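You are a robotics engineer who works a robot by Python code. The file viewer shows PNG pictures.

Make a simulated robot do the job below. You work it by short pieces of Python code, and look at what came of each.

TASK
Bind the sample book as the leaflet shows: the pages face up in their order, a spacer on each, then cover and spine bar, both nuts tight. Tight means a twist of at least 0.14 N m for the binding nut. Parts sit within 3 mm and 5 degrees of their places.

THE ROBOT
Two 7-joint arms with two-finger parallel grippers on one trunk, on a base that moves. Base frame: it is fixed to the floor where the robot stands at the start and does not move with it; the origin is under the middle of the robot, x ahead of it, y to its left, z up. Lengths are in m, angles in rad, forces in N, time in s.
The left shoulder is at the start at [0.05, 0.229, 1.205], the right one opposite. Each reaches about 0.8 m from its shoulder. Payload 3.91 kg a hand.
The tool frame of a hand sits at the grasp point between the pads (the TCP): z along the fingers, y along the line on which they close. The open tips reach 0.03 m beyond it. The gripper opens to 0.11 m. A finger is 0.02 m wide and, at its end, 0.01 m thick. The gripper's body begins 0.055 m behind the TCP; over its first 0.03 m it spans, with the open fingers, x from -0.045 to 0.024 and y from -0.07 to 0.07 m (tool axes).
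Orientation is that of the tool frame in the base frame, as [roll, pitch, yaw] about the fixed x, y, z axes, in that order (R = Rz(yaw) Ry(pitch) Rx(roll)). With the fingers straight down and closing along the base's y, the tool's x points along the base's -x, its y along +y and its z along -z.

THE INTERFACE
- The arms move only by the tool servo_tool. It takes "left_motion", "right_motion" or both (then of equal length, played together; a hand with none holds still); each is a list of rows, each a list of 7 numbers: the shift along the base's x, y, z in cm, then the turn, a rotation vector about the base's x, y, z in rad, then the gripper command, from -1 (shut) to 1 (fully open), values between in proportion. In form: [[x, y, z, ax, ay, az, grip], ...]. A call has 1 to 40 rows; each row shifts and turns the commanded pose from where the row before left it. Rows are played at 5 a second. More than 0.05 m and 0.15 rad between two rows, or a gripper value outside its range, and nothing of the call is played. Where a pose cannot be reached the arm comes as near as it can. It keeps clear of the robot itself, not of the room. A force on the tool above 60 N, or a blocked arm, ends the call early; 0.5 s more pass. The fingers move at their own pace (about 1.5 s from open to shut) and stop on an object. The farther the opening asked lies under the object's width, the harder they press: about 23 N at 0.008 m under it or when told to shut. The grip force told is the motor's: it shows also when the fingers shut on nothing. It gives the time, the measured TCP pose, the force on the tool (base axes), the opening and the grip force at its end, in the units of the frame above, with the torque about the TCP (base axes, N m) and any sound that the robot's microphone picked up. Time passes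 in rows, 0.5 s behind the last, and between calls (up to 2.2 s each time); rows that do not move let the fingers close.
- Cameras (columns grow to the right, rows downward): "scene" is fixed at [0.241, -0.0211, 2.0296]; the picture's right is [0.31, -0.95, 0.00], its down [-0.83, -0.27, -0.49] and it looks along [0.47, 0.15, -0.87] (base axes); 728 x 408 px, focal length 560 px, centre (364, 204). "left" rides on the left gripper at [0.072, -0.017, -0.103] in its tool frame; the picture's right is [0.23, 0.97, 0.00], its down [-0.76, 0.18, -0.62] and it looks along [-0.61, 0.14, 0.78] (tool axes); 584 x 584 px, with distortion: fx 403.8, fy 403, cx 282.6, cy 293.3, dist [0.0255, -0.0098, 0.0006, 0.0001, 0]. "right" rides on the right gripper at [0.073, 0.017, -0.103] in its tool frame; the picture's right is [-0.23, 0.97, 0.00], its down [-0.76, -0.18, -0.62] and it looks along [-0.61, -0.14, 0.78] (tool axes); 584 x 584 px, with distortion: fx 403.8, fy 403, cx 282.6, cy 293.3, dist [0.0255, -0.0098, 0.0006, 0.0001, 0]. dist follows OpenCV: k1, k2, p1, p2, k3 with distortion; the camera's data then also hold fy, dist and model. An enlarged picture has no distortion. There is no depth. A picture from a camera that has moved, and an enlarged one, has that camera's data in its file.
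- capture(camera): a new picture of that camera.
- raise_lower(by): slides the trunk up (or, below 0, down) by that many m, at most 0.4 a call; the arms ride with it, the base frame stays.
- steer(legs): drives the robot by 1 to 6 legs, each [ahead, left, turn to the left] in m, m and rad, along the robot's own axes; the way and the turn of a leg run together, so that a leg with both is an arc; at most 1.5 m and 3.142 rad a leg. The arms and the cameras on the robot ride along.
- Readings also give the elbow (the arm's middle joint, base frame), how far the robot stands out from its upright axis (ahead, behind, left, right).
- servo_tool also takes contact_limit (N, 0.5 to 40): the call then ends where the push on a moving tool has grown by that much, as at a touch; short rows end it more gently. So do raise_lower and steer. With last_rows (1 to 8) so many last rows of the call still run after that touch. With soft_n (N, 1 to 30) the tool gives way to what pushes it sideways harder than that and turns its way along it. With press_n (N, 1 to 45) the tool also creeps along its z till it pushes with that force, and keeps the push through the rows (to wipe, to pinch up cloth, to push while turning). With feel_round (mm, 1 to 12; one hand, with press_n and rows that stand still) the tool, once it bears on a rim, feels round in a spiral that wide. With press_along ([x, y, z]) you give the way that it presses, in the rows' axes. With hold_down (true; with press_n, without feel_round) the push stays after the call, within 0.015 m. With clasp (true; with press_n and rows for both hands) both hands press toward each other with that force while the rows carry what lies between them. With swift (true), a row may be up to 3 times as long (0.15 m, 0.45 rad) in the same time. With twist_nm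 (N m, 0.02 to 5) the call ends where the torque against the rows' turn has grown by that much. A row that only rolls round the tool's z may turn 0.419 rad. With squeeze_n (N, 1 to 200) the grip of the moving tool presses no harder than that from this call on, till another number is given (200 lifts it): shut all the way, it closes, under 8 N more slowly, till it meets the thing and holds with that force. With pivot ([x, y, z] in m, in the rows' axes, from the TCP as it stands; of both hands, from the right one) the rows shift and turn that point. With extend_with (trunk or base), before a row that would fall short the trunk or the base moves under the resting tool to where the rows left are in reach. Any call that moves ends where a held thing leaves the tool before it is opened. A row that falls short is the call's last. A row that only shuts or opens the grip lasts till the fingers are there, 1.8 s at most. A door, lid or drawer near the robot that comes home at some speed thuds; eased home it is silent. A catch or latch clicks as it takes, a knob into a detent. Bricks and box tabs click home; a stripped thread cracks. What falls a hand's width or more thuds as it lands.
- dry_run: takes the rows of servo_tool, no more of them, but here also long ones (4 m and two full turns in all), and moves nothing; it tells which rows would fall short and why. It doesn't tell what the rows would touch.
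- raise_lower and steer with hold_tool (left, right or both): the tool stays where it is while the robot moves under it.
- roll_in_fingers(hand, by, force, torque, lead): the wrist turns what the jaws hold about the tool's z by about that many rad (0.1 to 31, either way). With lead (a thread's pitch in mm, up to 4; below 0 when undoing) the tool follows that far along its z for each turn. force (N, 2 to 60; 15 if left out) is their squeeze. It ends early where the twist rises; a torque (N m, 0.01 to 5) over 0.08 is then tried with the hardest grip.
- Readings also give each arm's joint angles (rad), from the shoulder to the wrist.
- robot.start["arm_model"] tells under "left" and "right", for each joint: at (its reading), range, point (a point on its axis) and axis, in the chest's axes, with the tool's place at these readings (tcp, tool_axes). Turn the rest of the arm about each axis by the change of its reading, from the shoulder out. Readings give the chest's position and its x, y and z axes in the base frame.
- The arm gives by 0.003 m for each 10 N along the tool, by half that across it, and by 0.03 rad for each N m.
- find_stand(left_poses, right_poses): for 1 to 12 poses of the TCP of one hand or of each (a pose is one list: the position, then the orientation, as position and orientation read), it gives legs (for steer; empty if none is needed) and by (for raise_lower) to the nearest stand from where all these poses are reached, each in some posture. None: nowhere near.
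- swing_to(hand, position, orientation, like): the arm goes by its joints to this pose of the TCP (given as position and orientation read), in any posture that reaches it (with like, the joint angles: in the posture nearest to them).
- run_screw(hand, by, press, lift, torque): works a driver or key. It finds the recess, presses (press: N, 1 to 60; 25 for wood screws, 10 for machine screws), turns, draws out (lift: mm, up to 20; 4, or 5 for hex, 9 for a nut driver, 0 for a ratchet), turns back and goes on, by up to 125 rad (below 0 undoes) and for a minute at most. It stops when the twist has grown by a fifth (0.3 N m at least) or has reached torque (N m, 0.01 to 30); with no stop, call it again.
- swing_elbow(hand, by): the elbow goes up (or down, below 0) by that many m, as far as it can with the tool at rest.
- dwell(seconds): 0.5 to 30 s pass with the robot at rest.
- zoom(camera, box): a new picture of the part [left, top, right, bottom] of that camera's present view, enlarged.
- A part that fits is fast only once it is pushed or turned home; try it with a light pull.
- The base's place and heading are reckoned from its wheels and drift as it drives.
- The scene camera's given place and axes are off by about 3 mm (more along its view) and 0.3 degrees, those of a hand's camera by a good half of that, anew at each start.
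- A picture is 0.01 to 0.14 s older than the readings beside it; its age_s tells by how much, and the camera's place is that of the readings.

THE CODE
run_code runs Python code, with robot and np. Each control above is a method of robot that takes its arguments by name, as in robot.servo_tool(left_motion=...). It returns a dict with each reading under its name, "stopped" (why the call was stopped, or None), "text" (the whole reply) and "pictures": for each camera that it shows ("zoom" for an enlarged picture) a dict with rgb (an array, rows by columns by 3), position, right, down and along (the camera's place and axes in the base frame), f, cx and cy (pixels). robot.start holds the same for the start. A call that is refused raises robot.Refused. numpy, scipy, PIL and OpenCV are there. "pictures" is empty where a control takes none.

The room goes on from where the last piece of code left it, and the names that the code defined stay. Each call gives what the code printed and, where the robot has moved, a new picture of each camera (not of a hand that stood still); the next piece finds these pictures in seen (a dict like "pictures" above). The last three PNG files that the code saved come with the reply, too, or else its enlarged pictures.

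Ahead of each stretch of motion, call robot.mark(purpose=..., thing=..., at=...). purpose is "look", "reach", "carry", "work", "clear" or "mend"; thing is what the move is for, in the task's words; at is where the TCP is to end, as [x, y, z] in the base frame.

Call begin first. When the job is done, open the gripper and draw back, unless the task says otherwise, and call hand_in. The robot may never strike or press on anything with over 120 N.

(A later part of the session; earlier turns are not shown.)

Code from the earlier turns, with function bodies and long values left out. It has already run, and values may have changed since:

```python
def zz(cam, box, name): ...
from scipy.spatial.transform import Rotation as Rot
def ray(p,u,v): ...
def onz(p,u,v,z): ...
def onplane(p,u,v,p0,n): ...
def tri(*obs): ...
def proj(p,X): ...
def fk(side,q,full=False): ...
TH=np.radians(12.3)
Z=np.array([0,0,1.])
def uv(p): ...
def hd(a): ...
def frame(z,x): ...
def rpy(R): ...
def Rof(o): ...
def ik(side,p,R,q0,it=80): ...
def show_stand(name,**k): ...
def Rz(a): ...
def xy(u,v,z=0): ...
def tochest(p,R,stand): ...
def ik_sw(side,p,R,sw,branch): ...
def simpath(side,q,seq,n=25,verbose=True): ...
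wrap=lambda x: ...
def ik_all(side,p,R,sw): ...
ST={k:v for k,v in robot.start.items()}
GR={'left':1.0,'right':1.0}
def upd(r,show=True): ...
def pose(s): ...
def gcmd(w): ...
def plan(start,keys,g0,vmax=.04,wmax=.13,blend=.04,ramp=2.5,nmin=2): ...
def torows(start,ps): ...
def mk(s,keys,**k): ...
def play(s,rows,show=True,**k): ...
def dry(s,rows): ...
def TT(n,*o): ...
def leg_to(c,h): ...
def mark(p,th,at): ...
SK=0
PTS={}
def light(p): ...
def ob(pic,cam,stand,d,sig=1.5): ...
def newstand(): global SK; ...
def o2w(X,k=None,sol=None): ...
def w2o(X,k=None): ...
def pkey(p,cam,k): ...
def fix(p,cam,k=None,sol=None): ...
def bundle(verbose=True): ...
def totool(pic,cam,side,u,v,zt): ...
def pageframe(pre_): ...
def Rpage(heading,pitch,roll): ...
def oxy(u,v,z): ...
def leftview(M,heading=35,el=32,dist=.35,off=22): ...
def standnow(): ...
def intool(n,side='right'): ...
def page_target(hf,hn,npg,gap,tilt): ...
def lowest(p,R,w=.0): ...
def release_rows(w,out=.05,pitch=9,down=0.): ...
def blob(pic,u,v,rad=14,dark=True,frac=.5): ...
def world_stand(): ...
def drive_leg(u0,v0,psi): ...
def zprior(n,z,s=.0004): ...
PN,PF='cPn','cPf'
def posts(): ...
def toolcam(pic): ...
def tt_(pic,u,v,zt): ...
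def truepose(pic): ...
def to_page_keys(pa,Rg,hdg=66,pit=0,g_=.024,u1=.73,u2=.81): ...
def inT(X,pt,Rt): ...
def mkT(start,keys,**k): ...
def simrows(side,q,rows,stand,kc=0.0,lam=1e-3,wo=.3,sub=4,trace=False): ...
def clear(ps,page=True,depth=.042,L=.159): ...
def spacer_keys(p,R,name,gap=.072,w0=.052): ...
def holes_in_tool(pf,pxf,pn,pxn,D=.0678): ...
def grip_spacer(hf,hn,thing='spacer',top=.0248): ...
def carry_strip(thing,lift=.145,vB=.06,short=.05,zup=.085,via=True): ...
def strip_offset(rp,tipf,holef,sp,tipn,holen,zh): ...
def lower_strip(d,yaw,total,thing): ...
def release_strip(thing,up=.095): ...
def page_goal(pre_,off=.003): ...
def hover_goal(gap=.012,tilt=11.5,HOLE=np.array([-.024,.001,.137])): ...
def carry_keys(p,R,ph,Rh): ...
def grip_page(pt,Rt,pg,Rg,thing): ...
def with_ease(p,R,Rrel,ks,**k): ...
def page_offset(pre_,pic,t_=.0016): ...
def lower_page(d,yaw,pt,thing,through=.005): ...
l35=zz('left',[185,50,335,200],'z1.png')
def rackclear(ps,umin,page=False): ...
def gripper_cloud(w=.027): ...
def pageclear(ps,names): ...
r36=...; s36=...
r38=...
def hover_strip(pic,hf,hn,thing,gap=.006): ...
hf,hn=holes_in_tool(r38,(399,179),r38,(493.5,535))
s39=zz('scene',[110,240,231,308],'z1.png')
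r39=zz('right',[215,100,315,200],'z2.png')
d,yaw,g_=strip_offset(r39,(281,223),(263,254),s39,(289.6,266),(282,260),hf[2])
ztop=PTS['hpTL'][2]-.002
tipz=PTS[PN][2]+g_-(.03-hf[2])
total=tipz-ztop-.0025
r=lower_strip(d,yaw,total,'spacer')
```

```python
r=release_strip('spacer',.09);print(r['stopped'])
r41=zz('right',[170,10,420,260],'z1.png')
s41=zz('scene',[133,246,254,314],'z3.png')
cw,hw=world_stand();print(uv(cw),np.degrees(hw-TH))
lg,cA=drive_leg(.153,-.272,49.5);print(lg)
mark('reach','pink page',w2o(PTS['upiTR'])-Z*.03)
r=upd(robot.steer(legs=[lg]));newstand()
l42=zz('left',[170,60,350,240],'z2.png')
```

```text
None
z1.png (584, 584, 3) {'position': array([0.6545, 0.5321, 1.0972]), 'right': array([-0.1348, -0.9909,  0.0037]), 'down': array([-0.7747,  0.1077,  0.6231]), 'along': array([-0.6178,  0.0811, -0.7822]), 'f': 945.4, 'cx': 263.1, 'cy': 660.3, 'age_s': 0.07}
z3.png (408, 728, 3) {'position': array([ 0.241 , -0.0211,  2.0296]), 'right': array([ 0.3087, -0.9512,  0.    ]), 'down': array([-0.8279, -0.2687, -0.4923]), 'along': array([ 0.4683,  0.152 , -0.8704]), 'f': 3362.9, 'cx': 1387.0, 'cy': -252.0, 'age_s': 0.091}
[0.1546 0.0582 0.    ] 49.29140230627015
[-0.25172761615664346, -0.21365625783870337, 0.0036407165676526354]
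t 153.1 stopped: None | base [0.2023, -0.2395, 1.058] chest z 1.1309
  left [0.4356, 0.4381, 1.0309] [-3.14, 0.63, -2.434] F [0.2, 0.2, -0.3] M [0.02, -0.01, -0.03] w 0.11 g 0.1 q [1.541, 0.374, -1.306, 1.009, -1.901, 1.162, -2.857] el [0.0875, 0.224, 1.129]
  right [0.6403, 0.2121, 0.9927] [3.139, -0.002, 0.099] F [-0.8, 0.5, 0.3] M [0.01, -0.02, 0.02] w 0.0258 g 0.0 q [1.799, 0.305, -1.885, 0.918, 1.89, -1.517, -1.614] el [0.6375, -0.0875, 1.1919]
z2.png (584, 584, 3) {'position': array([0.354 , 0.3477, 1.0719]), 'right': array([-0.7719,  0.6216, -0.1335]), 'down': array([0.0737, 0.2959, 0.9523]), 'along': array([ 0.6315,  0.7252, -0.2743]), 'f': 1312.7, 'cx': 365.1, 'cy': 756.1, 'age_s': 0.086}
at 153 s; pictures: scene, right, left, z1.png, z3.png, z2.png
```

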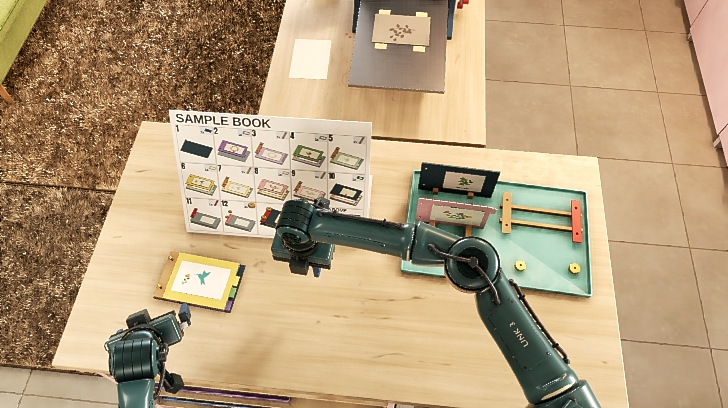

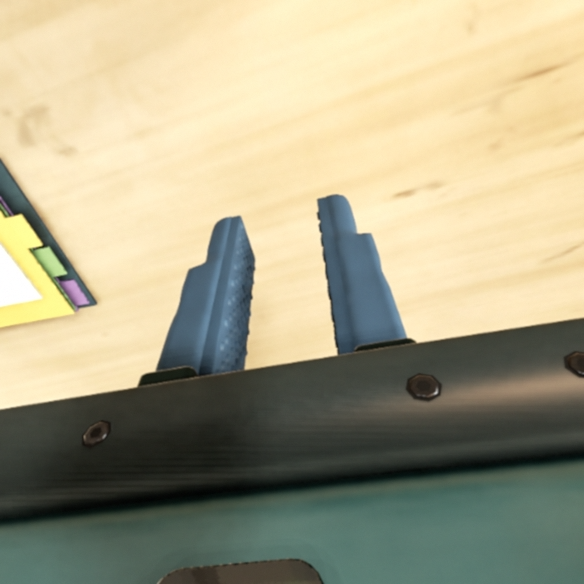

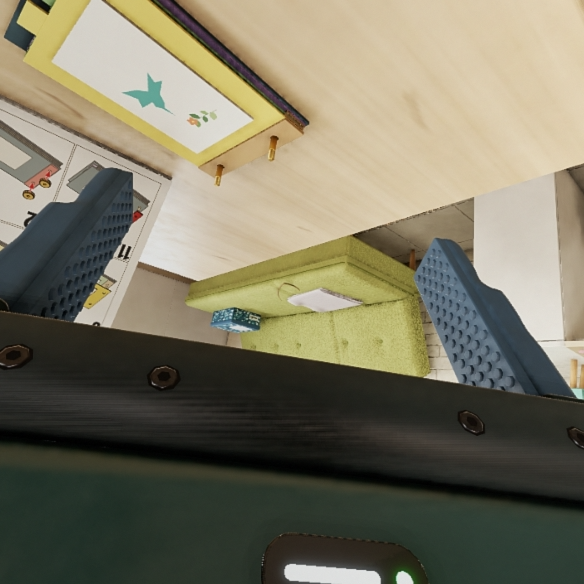

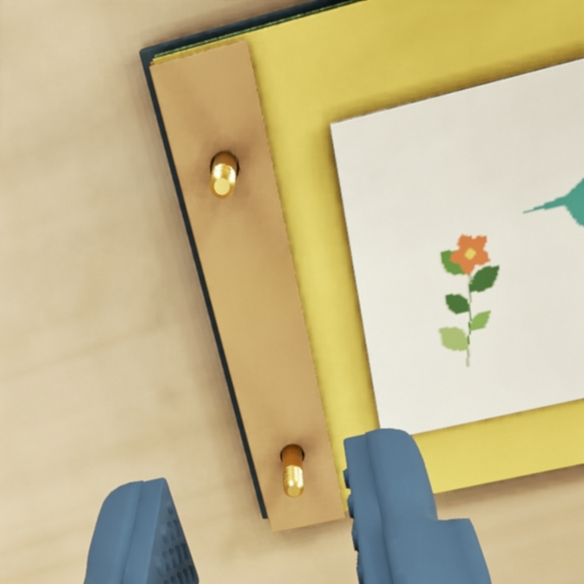

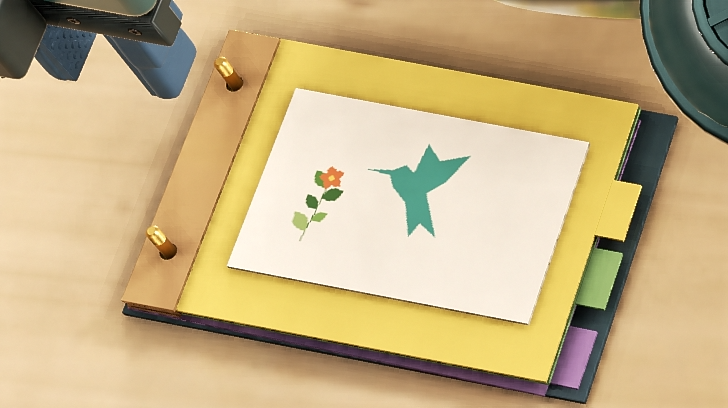

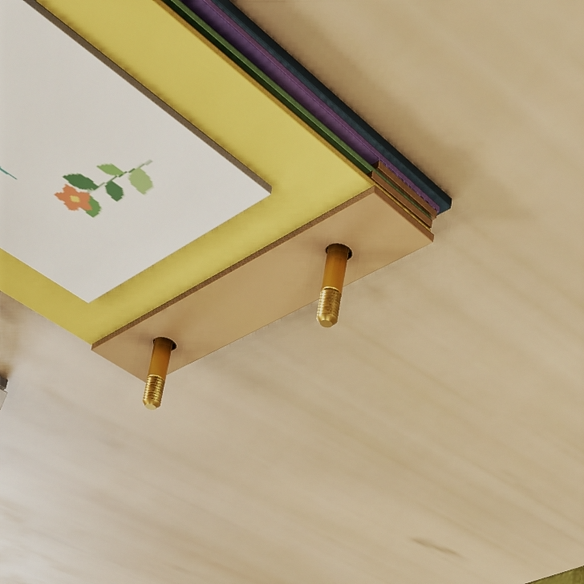

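```python
def newposts(pre_):
    global PN,PF
    for a_,b_ in ((PN,pre_+'Pn'),(PF,pre_+'Pf')):
        PTS[b_]=PTS[a_].copy();zprior(b_,PTS[a_][2],.0003)
    PN,PF=pre_+'Pn',pre_+'Pf'
newposts('i')
ob(s41,'scene',0,{'iPf':(220.3,61.3),'iPn':(152.5,231),'ipTL':(296,88),'ipTR':(589,142.5),'ipBL':(227.5,266),'ifl':(331.5,178)},.8)
ob(r41,'right',SK-1,{'iPf':(222,187),'iPn':(293,489),'ipTL':(330,124),'ifl':(470,254)})
ob(l42,'left',SK,{'iPn':(326.5,323),'iPf':(151,405.5),'ipTL':(88,303),'ipBL':(271,193),'ifl':(74,199)})
ob(seen['left'],'left',SK,{'ipTR':(51,62)},.7)
sd=bundle(False)
def go_page(pre_,thing,off=.003,cands=((70,.72,.79),(66,.73,.81),(74,.71,.76))):
    pg,Rg,pa=page_goal(pre_,off);ph,Rh=hover_goal();st=pose('right')
    for hd_,u1,u2 in cands:
        ks=to_page_keys(pa,Rg,hdg=hd_,u1=u1,u2=u2);ps=plan(st,ks,GR['right'],ramp=3);rows=torows(st,ps);clear(ps[:-6],page=False)
        d=dry('right',rows);d2=dry('right',torows(st,ks+[(pg,Rg,0)]+carry_keys(pg,Rg,ph,Rh)))
        o=simrows('right',ST['right_joint angles'],rows,standnow(),kc=.1);print(np.round(o[-1],2),o[:,3].max(),o[:,7].min())
        if 'every row' in d['text'] and 'every row' in d2['text'] and o[:,8].max()<.003:
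            mark('reach',thing,pg);return play('right',rows)
r=go_page('upi','pink page')
r43=zz('right',[215,45,425,255],'z1.png')
r43b=zz('right',[235,180,425,370],'z2.png')
print(proj(fix(r43,'right'),[PTS[n] for n in ('upiTL','upiTR')]),proj(fix(seen['right'],'right'),[PTS[n] for n in ('ucTL','ucTR')]))
```

```text
rms 0.370311320865658
('s', 7) [ 3.67  3.49 28.63] +- [4.57 2.68 6.24]
clearance: left hand 0.165 leaflet 0.131 over rack 0.064
24 rows: every row is in reach
11 rows: every row is in reach
[ 1.35  1.62 -2.08  1.18  0.57  1.29 -2.26  1.12  0.  ] 2.3160146763415015 1.1130407916903065
t 159.4 stopped: None | base [0.2024, -0.2399, 1.058] chest z 1.1311
  left [0.4358, 0.4378, 1.0307] [-3.14, 0.63, -2.434] F [-0.3, 0.0, -0.1] M [0.05, -0.01, 0.02] w 0.11 g 0.0 q [1.541, 0.374, -1.306, 1.011, -1.901, 1.162, -2.855] el [0.0916, 0.2237, 1.1251]
  right [0.8958, -0.1742, 0.9462] [-2.448, -1.567, 1.006] F [0.2, 0.6, -0.2] M [0.0, 0.01, -0.01] w 0.0249 g 0.0 q [0.71, 1.62, -1.478, 1.182, 0.616, 1.297, -2.278] el [0.7005, -0.4574, 1.1276]
  > right joints allow a turn about the tool's z of: [5.236, -0.698]
z1.png (584, 584, 3) {'position': array([ 0.9253, -0.2728,  1.018 ]), 'right': array([ 0.9655,  0.1247, -0.2287]), 'down': array([-0.0969, -0.643 , -0.7597]), 'along': array([-0.2418,  0.7556, -0.6088]), 'f': 1125.5, 'cx': 188.2, 'cy': 689.6, 'age_s': 0.063}
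z2.png (584, 584, 3) {'position': array([ 0.9253, -0.2728,  1.018 ]), 'right': array([ 0.9655,  0.1247, -0.2287]), 'down': array([-0.0969, -0.643 , -0.7597]), 'along': array([-0.2418,  0.7556, -0.6088]), 'f': 1240.7, 'cx': 146.9, 'cy': 348.1, 'age_s': 0.063}
[[153.4208  43.1088]
 [122.9148 249.8972]] [[ 1788.7624 -3136.7405]
 [ 2765.9632 -2349.5463]]
at 159 s; pictures: scene, right, z1.png, z2.png
```

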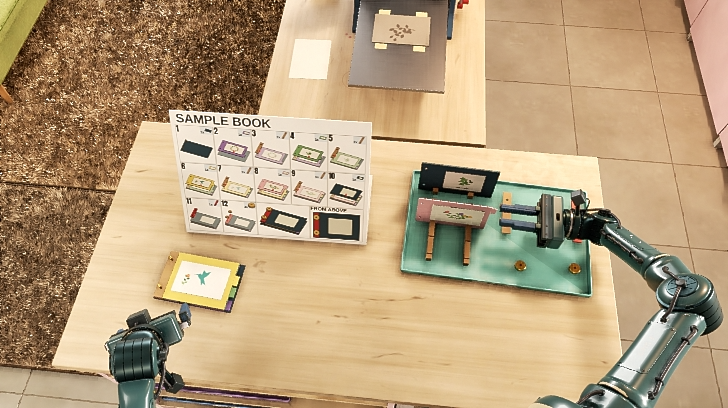

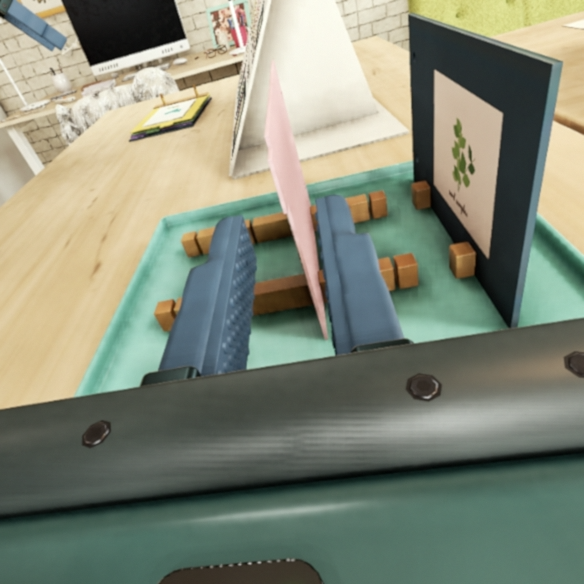

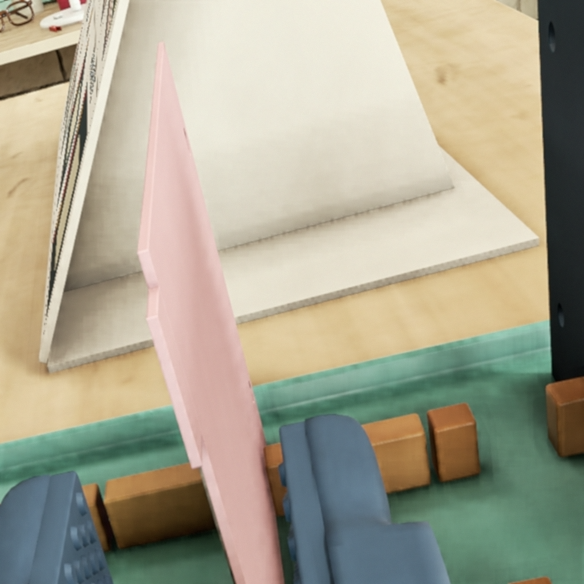

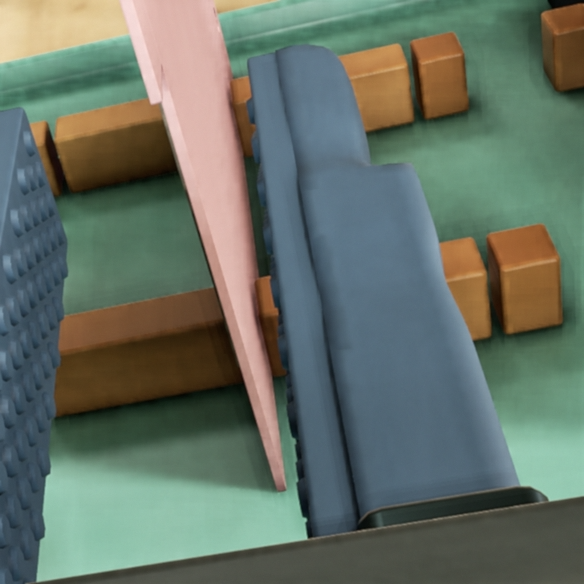

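```python
ob(r43,'right',SK,{'upiTL':(158,43),'upiTR':(138,252)})
ob(seen['right'],'right',SK,{'ucTL':(408.5,13),'ucTR':(553.5,63)},.7)
sd=bundle(False)
pt,Rt=truepose(r43)
for n in ('upiTL','upiTR'): print(n,inT(PTS[n],pt,Rt)*1000)
zf=inT(PTS['upiTR'],pt,Rt)[2];B=tt_(r43b,278,491,zf);print('foot',B*1000,'up',Rt.T@Z)
pg,Rg,pa=page_goal('upi',.0031);print(Rt.T@(pg-pt)*1000,Rot.from_matrix(Rt.T@Rg).as_rotvec())
bot=B[1]-.0004+.109*(Rt.T@Z)[1]*.72;print('slot centre',bot*1000)
if abs(bot-(Rt.T@(pg-pt))[1])<.0008:
    r=grip_page(pt,Rt,pg,Rg,'pink page')
    r44=zz('right',[200,40,460,300],'z1.png')
```

```text
rms 0.38274575247464987
('s', 7) [ 2.03  4.38 26.56] +- [0.99 1.4  2.05]
upiTL [ 28.8394  -1.3334 211.738 ]
upiTR [28.4619 -0.8495 51.8056]
foot [-80.544    3.7443  51.8056] up [ 1.    -0.002 -0.003]
[-1.4957  2.2755 63.9045] [ 0.003  0.003 -0.002]
slot centre 3.1837864111391476
at 159 s; pictures: none, as the robot has not moved
```

```python
pg,Rg,pa=page_goal('upi',.0038)
r=grip_page(pt,Rt,pg,Rg,'pink page')
r44=zz('right',[200,40,460,300],'z1.png')
```

```text
t 162.2 stopped: None | base [0.2024, -0.2399, 1.058] chest z 1.1311
  left [0.4358, 0.4378, 1.0307] [-3.14, 0.63, -2.434] F [0.3, 0.4, -0.5] M [-0.02, 0.0, 0.01] w 0.11 g 0.1 q [1.541, 0.374, -1.306, 1.011, -1.901, 1.162, -2.855] el [0.0916, 0.2237, 1.1251]
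  right [0.8901, -0.1105, 0.9431] [0.031, -1.566, -1.469] F [-0.6, -0.1, 1.4] M [0.0, 0.04, 0.11] w 0.003 g 23.4 q [0.761, 1.532, -1.403, 1.222, 0.553, 1.138, -2.255] el [0.7081, -0.4382, 1.1106]
  > right joints allow a turn about the tool's z of: [5.236, -0.698]
z1.png (584, 584, 3) {'position': array([ 0.9205, -0.2115,  1.0148]), 'right': array([ 0.9649,  0.1304, -0.2278]), 'down': array([-0.0942, -0.6382, -0.7641]), 'along': array([-0.245 ,  0.7588, -0.6036]), 'f': 910.1, 'cx': 185.9, 'cy': 568.3, 'age_s': 0.081}
at 162 s; pictures: scene, right, z1.png
```

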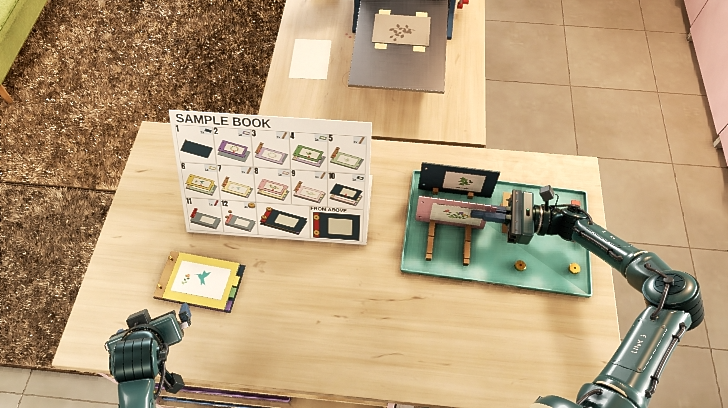

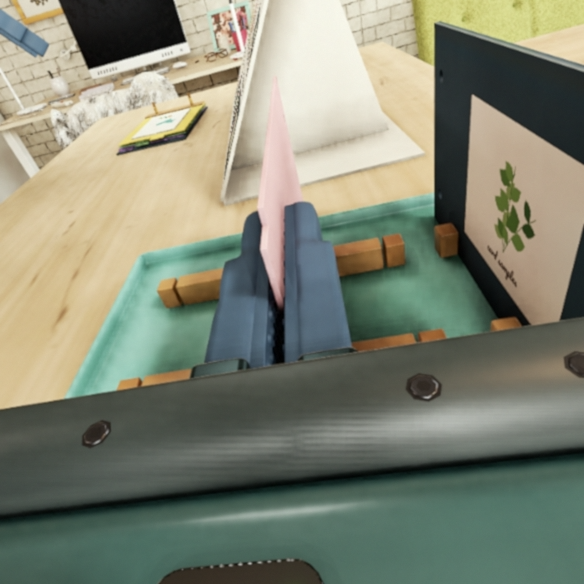

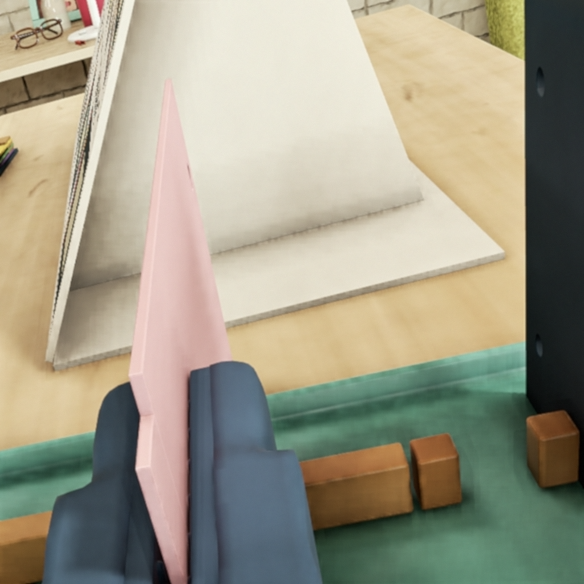

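```python
print(tt_(r44,131,375,-.012)*1000,tt_(r44,165,80,.147)*1000)
p,R=pose('right');Rrel=Rz(.004)@R;p_=p+[-.0002,0,0]
ph,Rh=hover_goal(HOLE=np.array([-.0238,.001,.137]))
ks=[(p_+Z*.075,Rrel,-1),(oxy(.765,-.19,1.035),Rpage(104,2,66),-1),(oxy(.705,-.04,1.02),Rpage(106,8,90),-1),(oxy(.69,.11,.985),Rpage(99,12,90),-1),(ph+Z*.02,Rh,-1),(ph,Rh,-1)]
ps=with_ease(p_,R,Rrel,ks,vmax=.036,blend=.03,ramp=2.5);clear(ps[8:]);dm=pageclear(ps,['uc']);rows=torows((p,R),ps);d=dry('right',rows)
o=simrows('right',ST['right_joint angles'],rows,standnow(),kc=.1);print(np.round(o[-1],2),o[:,7].min());print(np.round(rows[:8],2))
if 'every row' in d['text'] and dm>.015 and o[:,7].min()>.975:
    mark('carry','pink page',ph)
    r=play('right',rows)
    s45=zz('scene',[130,240,251,308],'z1.png')
    l45=zz('left',[200,105,310,215],'z2.png')
    r45=zz('right',[255,75,400,230],'z3.png')
```

```text
[ 31.139    0.6526 -12.    ] [ 30.5054   1.3052 147.    ]
clearance: left hand 0.072 leaflet 0.042 over rack -0.029
nearest page (np.float64(0.03901063428134679), 0, 'uc') 31
31 rows: every row is in reach
[ 1.22  0.19 -1.36  0.68 -0.51  0.12  0.16  1.03  0.  ] 1.0291664665704359
[[-0.02  0.    0.2   0.    0.    0.   -1.  ]
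 [ 0.    0.    0.4   0.    0.    0.   -1.  ]
 [ 0.    0.    0.6   0.    0.    0.   -1.  ]
 [ 0.    0.    0.7   0.    0.    0.   -1.  ]
 [ 0.    0.    2.1   0.    0.    0.   -1.  ]
 [-0.26  0.18  2.71 -0.01  0.03  0.   -1.  ]
 [-0.82  0.56  0.98 -0.02  0.09  0.01 -1.  ]
 [-1.08  0.74  0.18 -0.03  0.12  0.01 -1.  ]]
t 168.8 stopped: None | base [0.2024, -0.2399, 1.058] chest z 1.1311
  left [0.4359, 0.4378, 1.0307] [-3.14, 0.63, -2.434] F [0.0, -0.4, 0.2] M [0.05, -0.01, 0.02] w 0.11 g 0.0 q [1.541, 0.374, -1.306, 1.009, -1.901, 1.162, -2.855] el [0.0916, 0.2237, 1.1251]
  right [0.6161, 0.4035, 0.9311] [-1.771, -0.002, 0.09] F [0.0, 0.3, -0.2] M [0.0, -0.01, -0.02] w 0.003 g 22.9 q [1.22, 0.201, -1.372, 0.696, -0.483, 0.115, 0.14] el [0.6041, -0.0757, 1.0294]
  > right joints allow a turn about the tool's z of: [4.014, -3.665]
z1.png (408, 728, 3) {'position': array([ 0.241 , -0.0211,  2.0296]), 'right': array([ 0.3087, -0.9512,  0.    ]), 'down': array([-0.8279, -0.2687, -0.4923]), 'along': array([ 0.4683,  0.152 , -0.8704]), 'f': 3362.9, 'cx': 1405.0, 'cy': -216.0, 'age_s': 0.082}
z2.png (584, 584, 3) {'position': array([0.3543, 0.3474, 1.0717]), 'right': array([-0.7718,  0.6218, -0.1334]), 'down': array([0.074 , 0.2961, 0.9523]), 'along': array([ 0.6316,  0.725 , -0.2745]), 'f': 2146.6, 'cx': 438.2, 'cy': 999.4, 'age_s': 0.069}
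z3.png (584, 584, 3) {'position': array([0.7   , 0.3068, 0.9355]), 'right': array([-0.2047, -0.214 , -0.9551]), 'down': array([-0.7062, -0.6434,  0.2954]), 'along': array([-0.6778,  0.735 , -0.0194]), 'f': 1529.8, 'cx': 122.2, 'cy': 823.8, 'age_s': 0.093}
at 169 s; pictures: scene, right, z1.png, z2.png, z3.png
```

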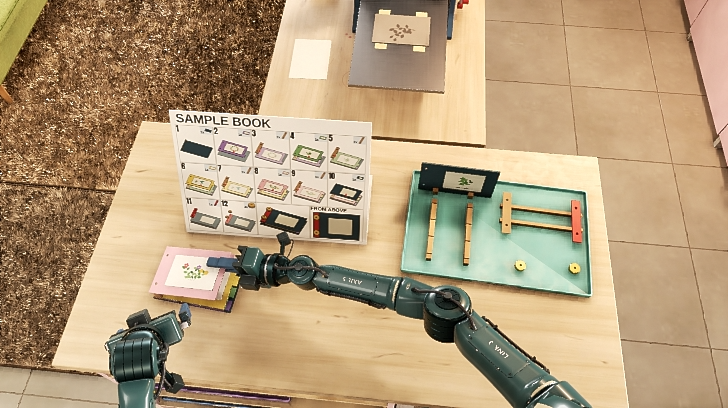

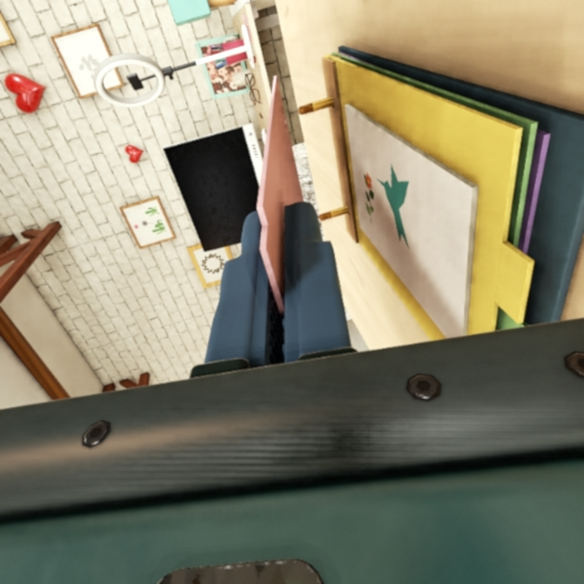

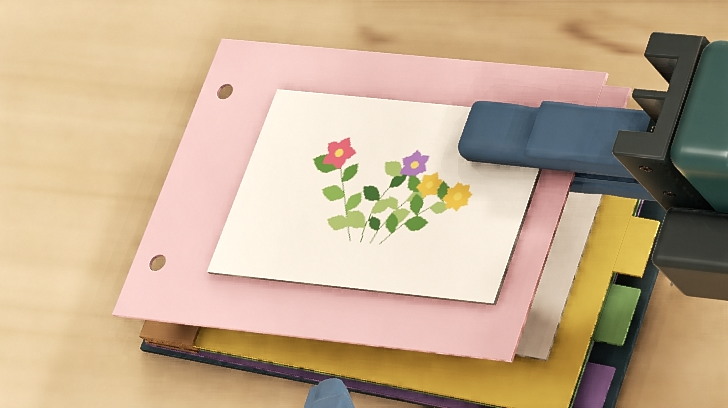

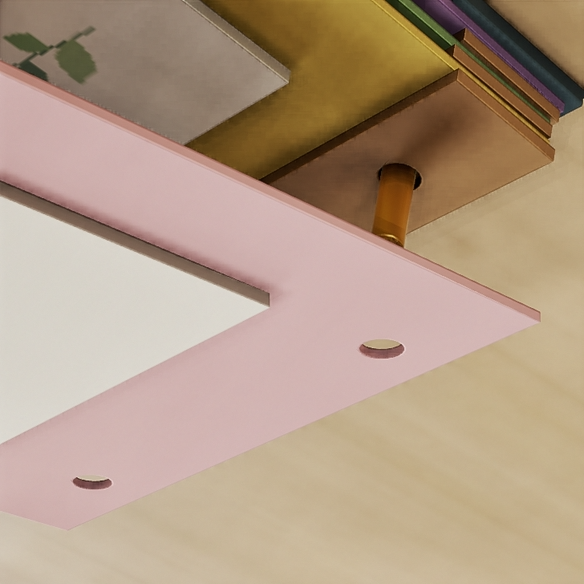

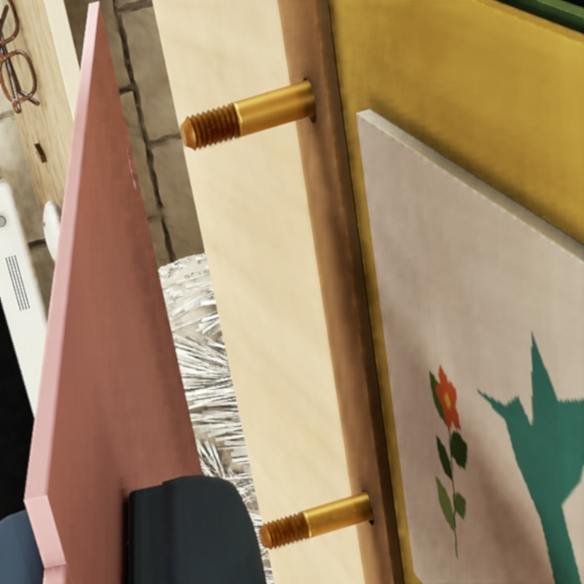

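```python
ob(s45,'scene',0,{'j_hf':(225,91.5),'j_hn':(157.5,262.5),'j_TL':(221,39),'j_BL':(112,314),'j_pBL':(208,271),'j_TR':(607,72)},.8)
ob(l45,'left',SK,{'j_hn':(382,348.5),'j_hf':(92.5,481.5),'j_TL':(69,529),'j_BL':(540,321),'j_pBL':(270,306),'ipBL':(289,82),'j_sh':(400,178),'j_sc':(554,160)})
ob(l42,'left',SK,{'j_sh':(338,251.5),'j_sc':(433,241)});zprior('j_sh',.873,.001);zprior('j_sc',.873,.001)
ob(r45,'right',SK,{'iPf':(182,134),'iPn':(261,537),'j_TL':(89,4),'j_TR':(25,499),'ipTL':(357,114)})
sd=bundle(False)
d,yaw,pt,Rt=page_offset('j_',r45)
if np.linalg.norm(d[:2])<.004 and -.014<d[2]<-.006:
    r=lower_page(d,yaw,pt,'pink page',through=.0055)
    s46=zz('scene',[130,240,251,308],'z1.png')
    l46=zz('left',[200,95,310,205],'z2.png')
```

```text
rms 0.38005891800693087
('s', 7) [ 2.25  2.84 28.37] +- [0.94 1.11 1.67]
j_hf [0.6142 0.5401 0.9021] [  9.1896   1.4377 138.9768]
j_hn [0.5467 0.534  0.9014] [-58.6201   1.8496 139.1737]
iPf [0.6166 0.5395 0.8921] [ 11.4805  11.3353 140.1231]
iPn [0.5489 0.5336 0.8919] [-56.4914  11.2697 140.5071]
tip-hole [ 2.3964 -0.6254 -9.9192] [ 2.2073 -0.3634 -9.4891] yaw -0.0041 lowest 0.8850694825113675
t 170.5 stopped: None | base [0.2024, -0.2399, 1.058] chest z 1.1311
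  left [0.4359, 0.4378, 1.0307] [-3.14, 0.63, -2.434] F [-0.2, 0.3, -0.9] M [0.0, 0.02, 0.03] w 0.11 g 0.1 q [1.541, 0.374, -1.306, 1.011, -1.901, 1.162, -2.855] el [0.0916, 0.2237, 1.1251]
  right [0.617, 0.4032, 0.918] [-1.773, -0.003, 0.086] F [0.5, -0.3, 0.6] M [0.0, -0.01, -0.01] w 0.003 g 23.2 q [1.182, 0.173, -1.299, 0.648, -0.501, 0.138, 0.079] el [0.5986, -0.0762, 1.0182]
  > right joints allow a turn about the tool's z of: [4.014, -3.491]
z1.png (408, 728, 3) {'position': array([ 0.241 , -0.0211,  2.0296]), 'right': array([ 0.3087, -0.9512,  0.    ]), 'down': array([-0.8279, -0.2687, -0.4923]), 'along': array([ 0.4683,  0.152 , -0.8704]), 'f': 3362.9, 'cx': 1405.0, 'cy': -216.0, 'age_s': 0.066}
z2.png (584, 584, 3) {'position': array([0.3543, 0.3475, 1.0716]), 'right': array([-0.7719,  0.6217, -0.1335]), 'down': array([0.0739, 0.2961, 0.9522]), 'along': array([ 0.6315,  0.7251, -0.2745]), 'f': 2146.6, 'cx': 438.2, 'cy': 1052.4, 'age_s': 0.086}
at 171 s; pictures: scene, right, z1.png, z2.png
```

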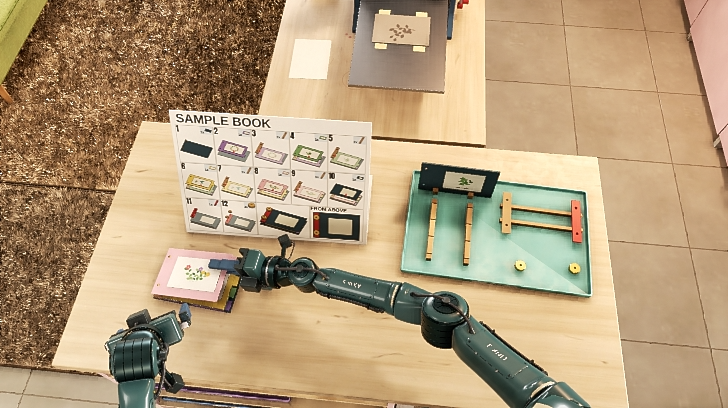

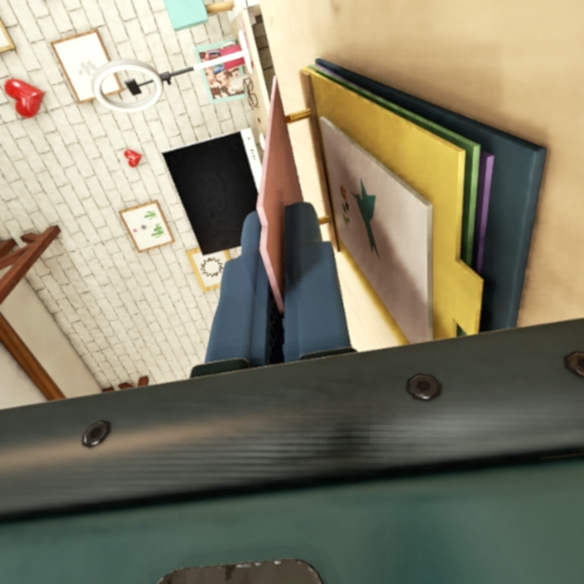

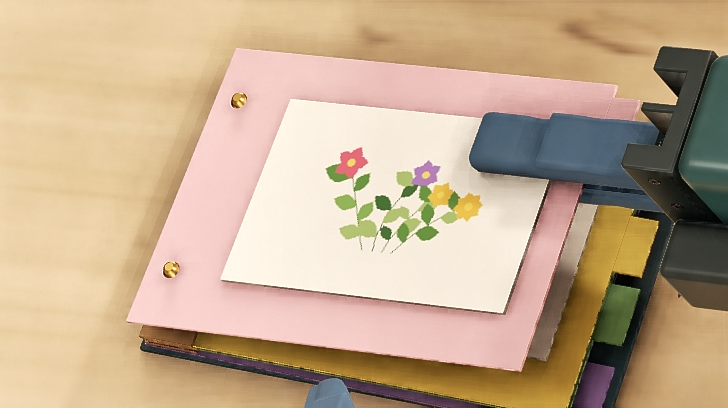

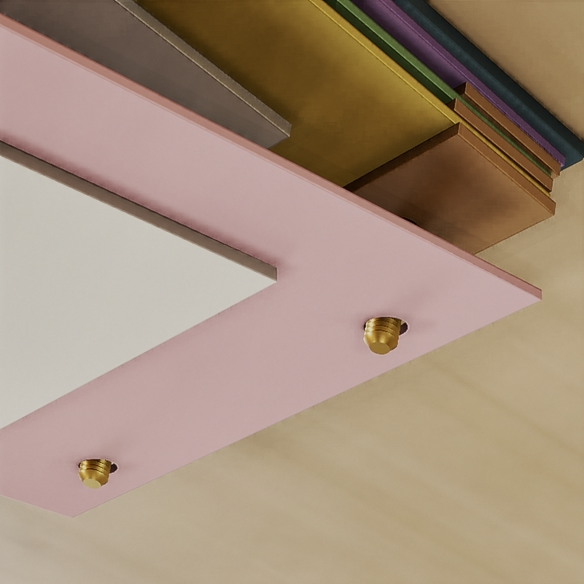

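```python
p,R=pose('right')
ps=release_rows(.040,out=.07,down=.001)
print([round(float(lowest(a_,b_,.040)),4) for a_,b_,_ in ps])
rows1=torows((p,R),ps);e1=ps[-1][:2]
mark('clear','pink page',e1[0])
r=play('right',rows1,show=False);print(r['stopped'],ST['right_wrist_force'],ST['right_joint angles'],ST['right_elbow'])
l47=zz('left',[185,50,335,200],'z1.png')
ks,psp,Rsp=spacer_keys(*pose('right'),'s1',w0=.04);ps=plan(pose('right'),ks,GR['right']);rows=torows(pose('right'),ps);d=dry('right',rows)
dm=pageclear(ps+[(psp+Z*z,Rsp,0) for z in(.06,.045,.025)],['uc'])
```

```text
[0.8722, 0.8722, 0.8722, 0.8722, 0.8722, 0.8733, 0.8761, 0.8801, 0.8806, 0.8806, 0.8806]
None [0.4, -0.5, -0.1] [1.478, 0.443, -1.923, 1.14, -0.298, -0.094, 0.424] [0.6692, -0.1182, 1.0957]
z1.png (584, 584, 3) {'position': array([0.3542, 0.3475, 1.0716]), 'right': array([-0.7718,  0.6217, -0.1336]), 'down': array([0.0738, 0.2963, 0.9522]), 'along': array([ 0.6316,  0.725 , -0.2746]), 'f': 1575.5, 'cx': 379.7, 'cy': 946.3, 'age_s': 0.071}
22 rows: every row is in reach
nearest page (np.float64(0.014169117471175273), 23, 'uc') 25
at 174 s; pictures: scene, right, z1.png
```

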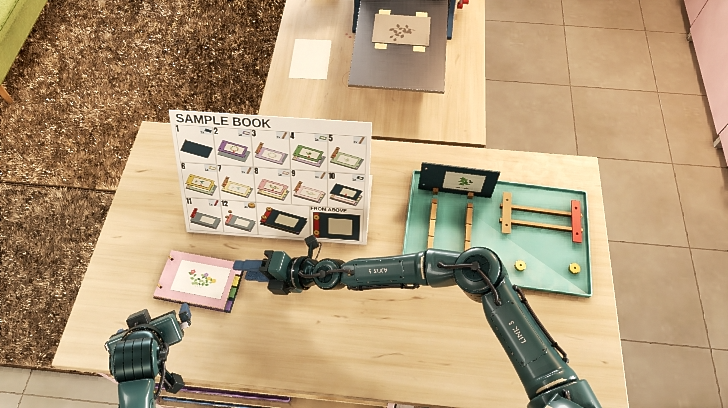

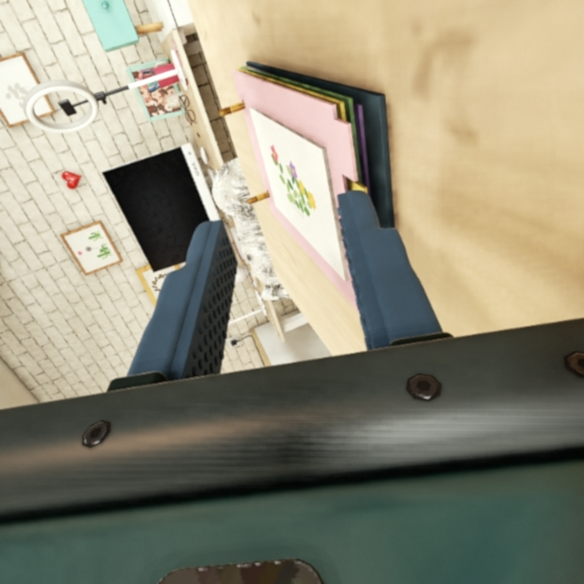

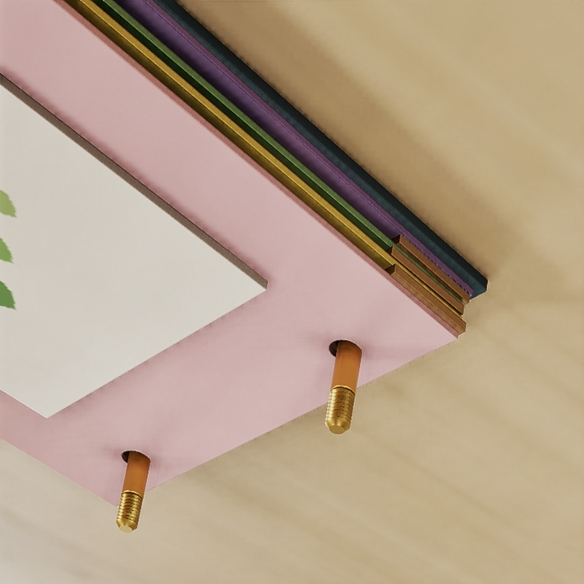

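```python
p,R=pose('right')
ks=[(p+[.003,-.04,.035],R,gcmd(.04)),(oxy(.68,.01,1.01),Rpage(92,45,90),gcmd(.035)),(oxy(.78,-.22,1.01),Rpage(97,78,90),gcmd(.03)),(psp+Z*.11-Rsp[:,0]*.015,Rsp,gcmd(.027)),(psp+Z*.072,Rsp,gcmd(.027))]
ps=plan((p,R),ks,GR['right'],blend=.03);rows=torows((p,R),ps);d=dry('right',rows);clear(ps,page=False)
dm=pageclear(ps,['uc']);o=simrows('right',ST['right_joint angles'],rows,standnow(),kc=.1);print(np.round(o[-1],2),o[:,7].min())
if 'every row' in d['text'] and dm>.015:
    mark('reach','spacer',psp+Z*.025)
    r=play('right',rows)
    r48=zz('right',[160,40,400,290],'z1.png')
    s48=zz('scene',[133,246,254,314],'z2.png')
    print(proj(fix(r48,'right'),[PTS['t'+n] for n in ('s1f','s1n')]))
```

```text
20 rows: every row is in reach
clearance: left hand 0.129 leaflet 0.052 over rack -0.016
nearest page (np.float64(0.029155509028071347), 19, 'uc') 20
[ 2.02  1.32 -2.16  1.15 -1.41  1.48  0.71  1.16  0.  ] 1.1034506598035188
t 179.3 stopped: None | base [0.2024, -0.2399, 1.058] chest z 1.1329
  left [0.4358, 0.4379, 1.0307] [-3.14, 0.63, -2.434] F [0.8, 0.8, -0.7] M [0.0, -0.03, 0.03] w 0.11 g 0.1 q [1.538, 0.374, -1.307, 1.011, -1.902, 1.161, -2.855] el [0.0911, 0.2229, 1.1294]
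  right [0.9407, -0.1646, 0.9469] [3.138, 0.001, 0.131] F [-0.9, 0.7, -0.2] M [0.01, 0.02, 0.01] w 0.0265 g 0.0 q [1.969, 1.325, -2.094, 1.148, 1.712, -1.489, -2.423] el [0.7292, -0.3757, 1.1562]
  > right joints allow a turn about the tool's z of: [5.411, -0.524]
z1.png (584, 584, 3) {'position': array([ 1.0154, -0.1712,  1.0514]), 'right': array([-0.0971, -0.9953,  0.0033]), 'down': array([-0.7778,  0.0779,  0.6237]), 'along': array([-0.621 ,  0.058 , -0.7817]), 'f': 948.3, 'cx': 298.0, 'cy': 591.7, 'age_s': 0.064}
z2.png (408, 728, 3) {'position': array([ 0.241 , -0.0211,  2.0296]), 'right': array([ 0.3087, -0.9512,  0.    ]), 'down': array([-0.8279, -0.2687, -0.4923]), 'along': array([ 0.4683,  0.152 , -0.8704]), 'f': 3362.9, 'cx': 1387.0, 'cy': -252.0, 'age_s': 0.086}
[[256.0903 134.8437]
 [337.7929 475.0669]]
at 179 s; pictures: scene, right, z1.png, z2.png
```

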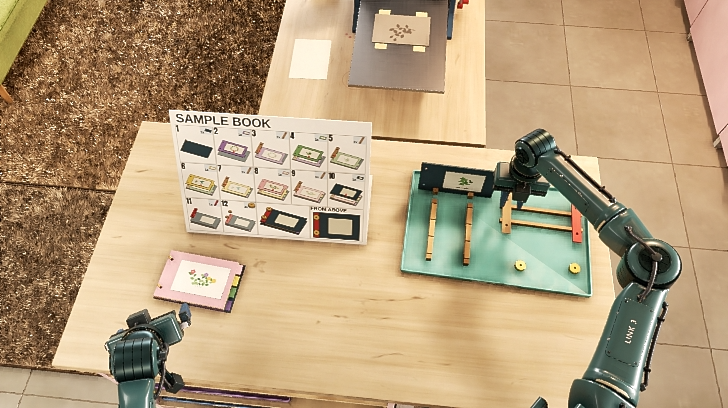

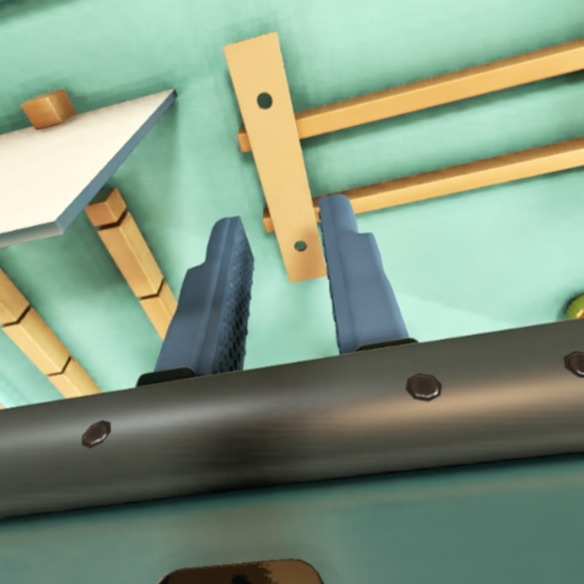

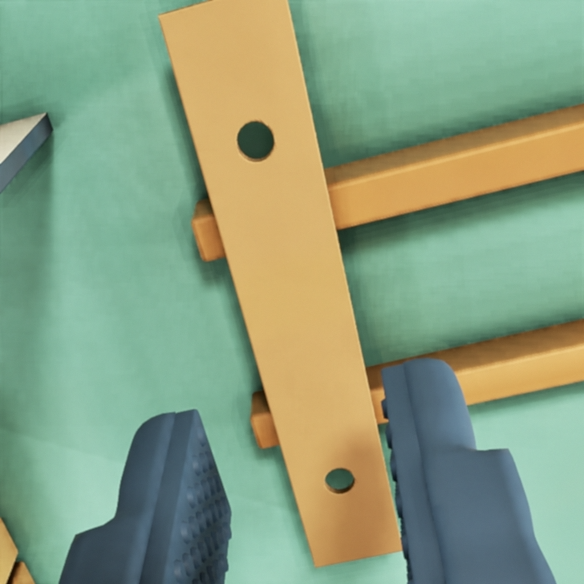

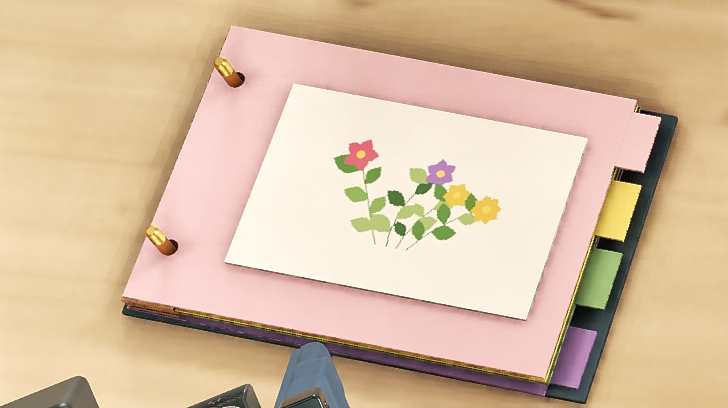

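```python
hf,hn=holes_in_tool(r48,(255.5,140),r48,(340,480.5));print(hf*1000,hn*1000)
r=grip_spacer(hf,hn)
r49=zz('right',[190,90,400,340],'z3.png')
if .018<ST['right_gripper_width']<.0205 and not r['stopped']:
    r=carry_strip('spacer',lift=.135,short=.056)
    r50=zz('right',[85,60,335,330],'z1.png')
    s50=zz('scene',[133,240,254,308],'z2.png')
```

```text
[36.1863  0.6599 69.4322] [-31.6124   1.0823  69.4322]
spacer top [ 0.943  -0.1654  0.8775] shift [  2.3449  -0.8213 -44.6309]
t 181.2 stopped: None | base [0.2024, -0.2399, 1.058] chest z 1.1329
  left [0.4358, 0.4378, 1.0307] [-3.14, 0.63, -2.434] F [-0.8, -0.1, -0.5] M [0.04, 0.0, -0.01] w 0.11 g 0.0 q [1.538, 0.374, -1.307, 1.011, -1.902, 1.161, -2.855] el [0.0911, 0.2229, 1.1294]
  right [0.9443, -0.1649, 0.9026] [3.138, 0.0, 0.137] F [0.3, -0.3, -0.8] M [0.03, 0.01, 0.01] w 0.0189 g 23.2 q [1.847, 1.311, -2.1, 1.122, 1.749, -1.368, -2.447] el [0.7308, -0.3683, 1.1496]
  > right joints allow a turn about the tool's z of: [5.411, -0.524]
z3.png (584, 584, 3) {'position': array([ 1.0181, -0.1714,  1.0058]), 'right': array([-0.0904, -0.9959,  0.0027]), 'down': array([-0.7784,  0.0723,  0.6236]), 'along': array([-0.6213,  0.0542, -0.7817]), 'f': 945.1, 'cx': 263.0, 'cy': 474.4, 'age_s': 0.081}
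clearance: left hand 0.205 leaflet 0.126 over rack -0.013
18 rows: every row is in reach
None 0.0189
t 187.9 stopped: None | base [0.1461, 0.0942, 1.05] chest z 1.1307
  left [0.3818, 0.7714, 1.0305] [-3.14, 0.629, -2.441] F [0.2, -0.3, 0.5] M [0.0, -0.01, -0.01] w 0.11 g 0.1 q [1.543, 0.374, -1.306, 1.009, -1.901, 1.164, -2.857] el [0.037, 0.5557, 1.1268]
  right [0.589, 0.4855, 0.9774] [-3.138, 0.001, 0.091] F [1.2, 1.0, 0.2] M [-0.02, 0.01, 0.0] w 0.0189 g 22.8 q [1.855, 0.532, -1.93, 1.304, 1.864, -1.431, -1.478] el [0.6257, 0.187, 1.2026]
z1.png (584, 584, 3) {'position': array([0.6639, 0.4749, 1.0802]), 'right': array([-0.1361, -0.9907, -0.0035]), 'down': array([-0.7744,  0.1042,  0.624 ]), 'along': array([-0.6178,  0.0877, -0.7814]), 'f': 876.7, 'cx': 448.4, 'cy': 504.1, 'age_s': 0.064}
z2.png (408, 728, 3) {'position': array([ 0.241 , -0.0211,  2.0296]), 'right': array([ 0.3087, -0.9512,  0.    ]), 'down': array([-0.8279, -0.2687, -0.4923]), 'along': array([ 0.4683,  0.152 , -0.8704]), 'f': 3362.9, 'cx': 1387.0, 'cy': -216.0, 'age_s': 0.086}
at 188 s; pictures: scene, right, left, z3.png, z1.png, z2.png
```

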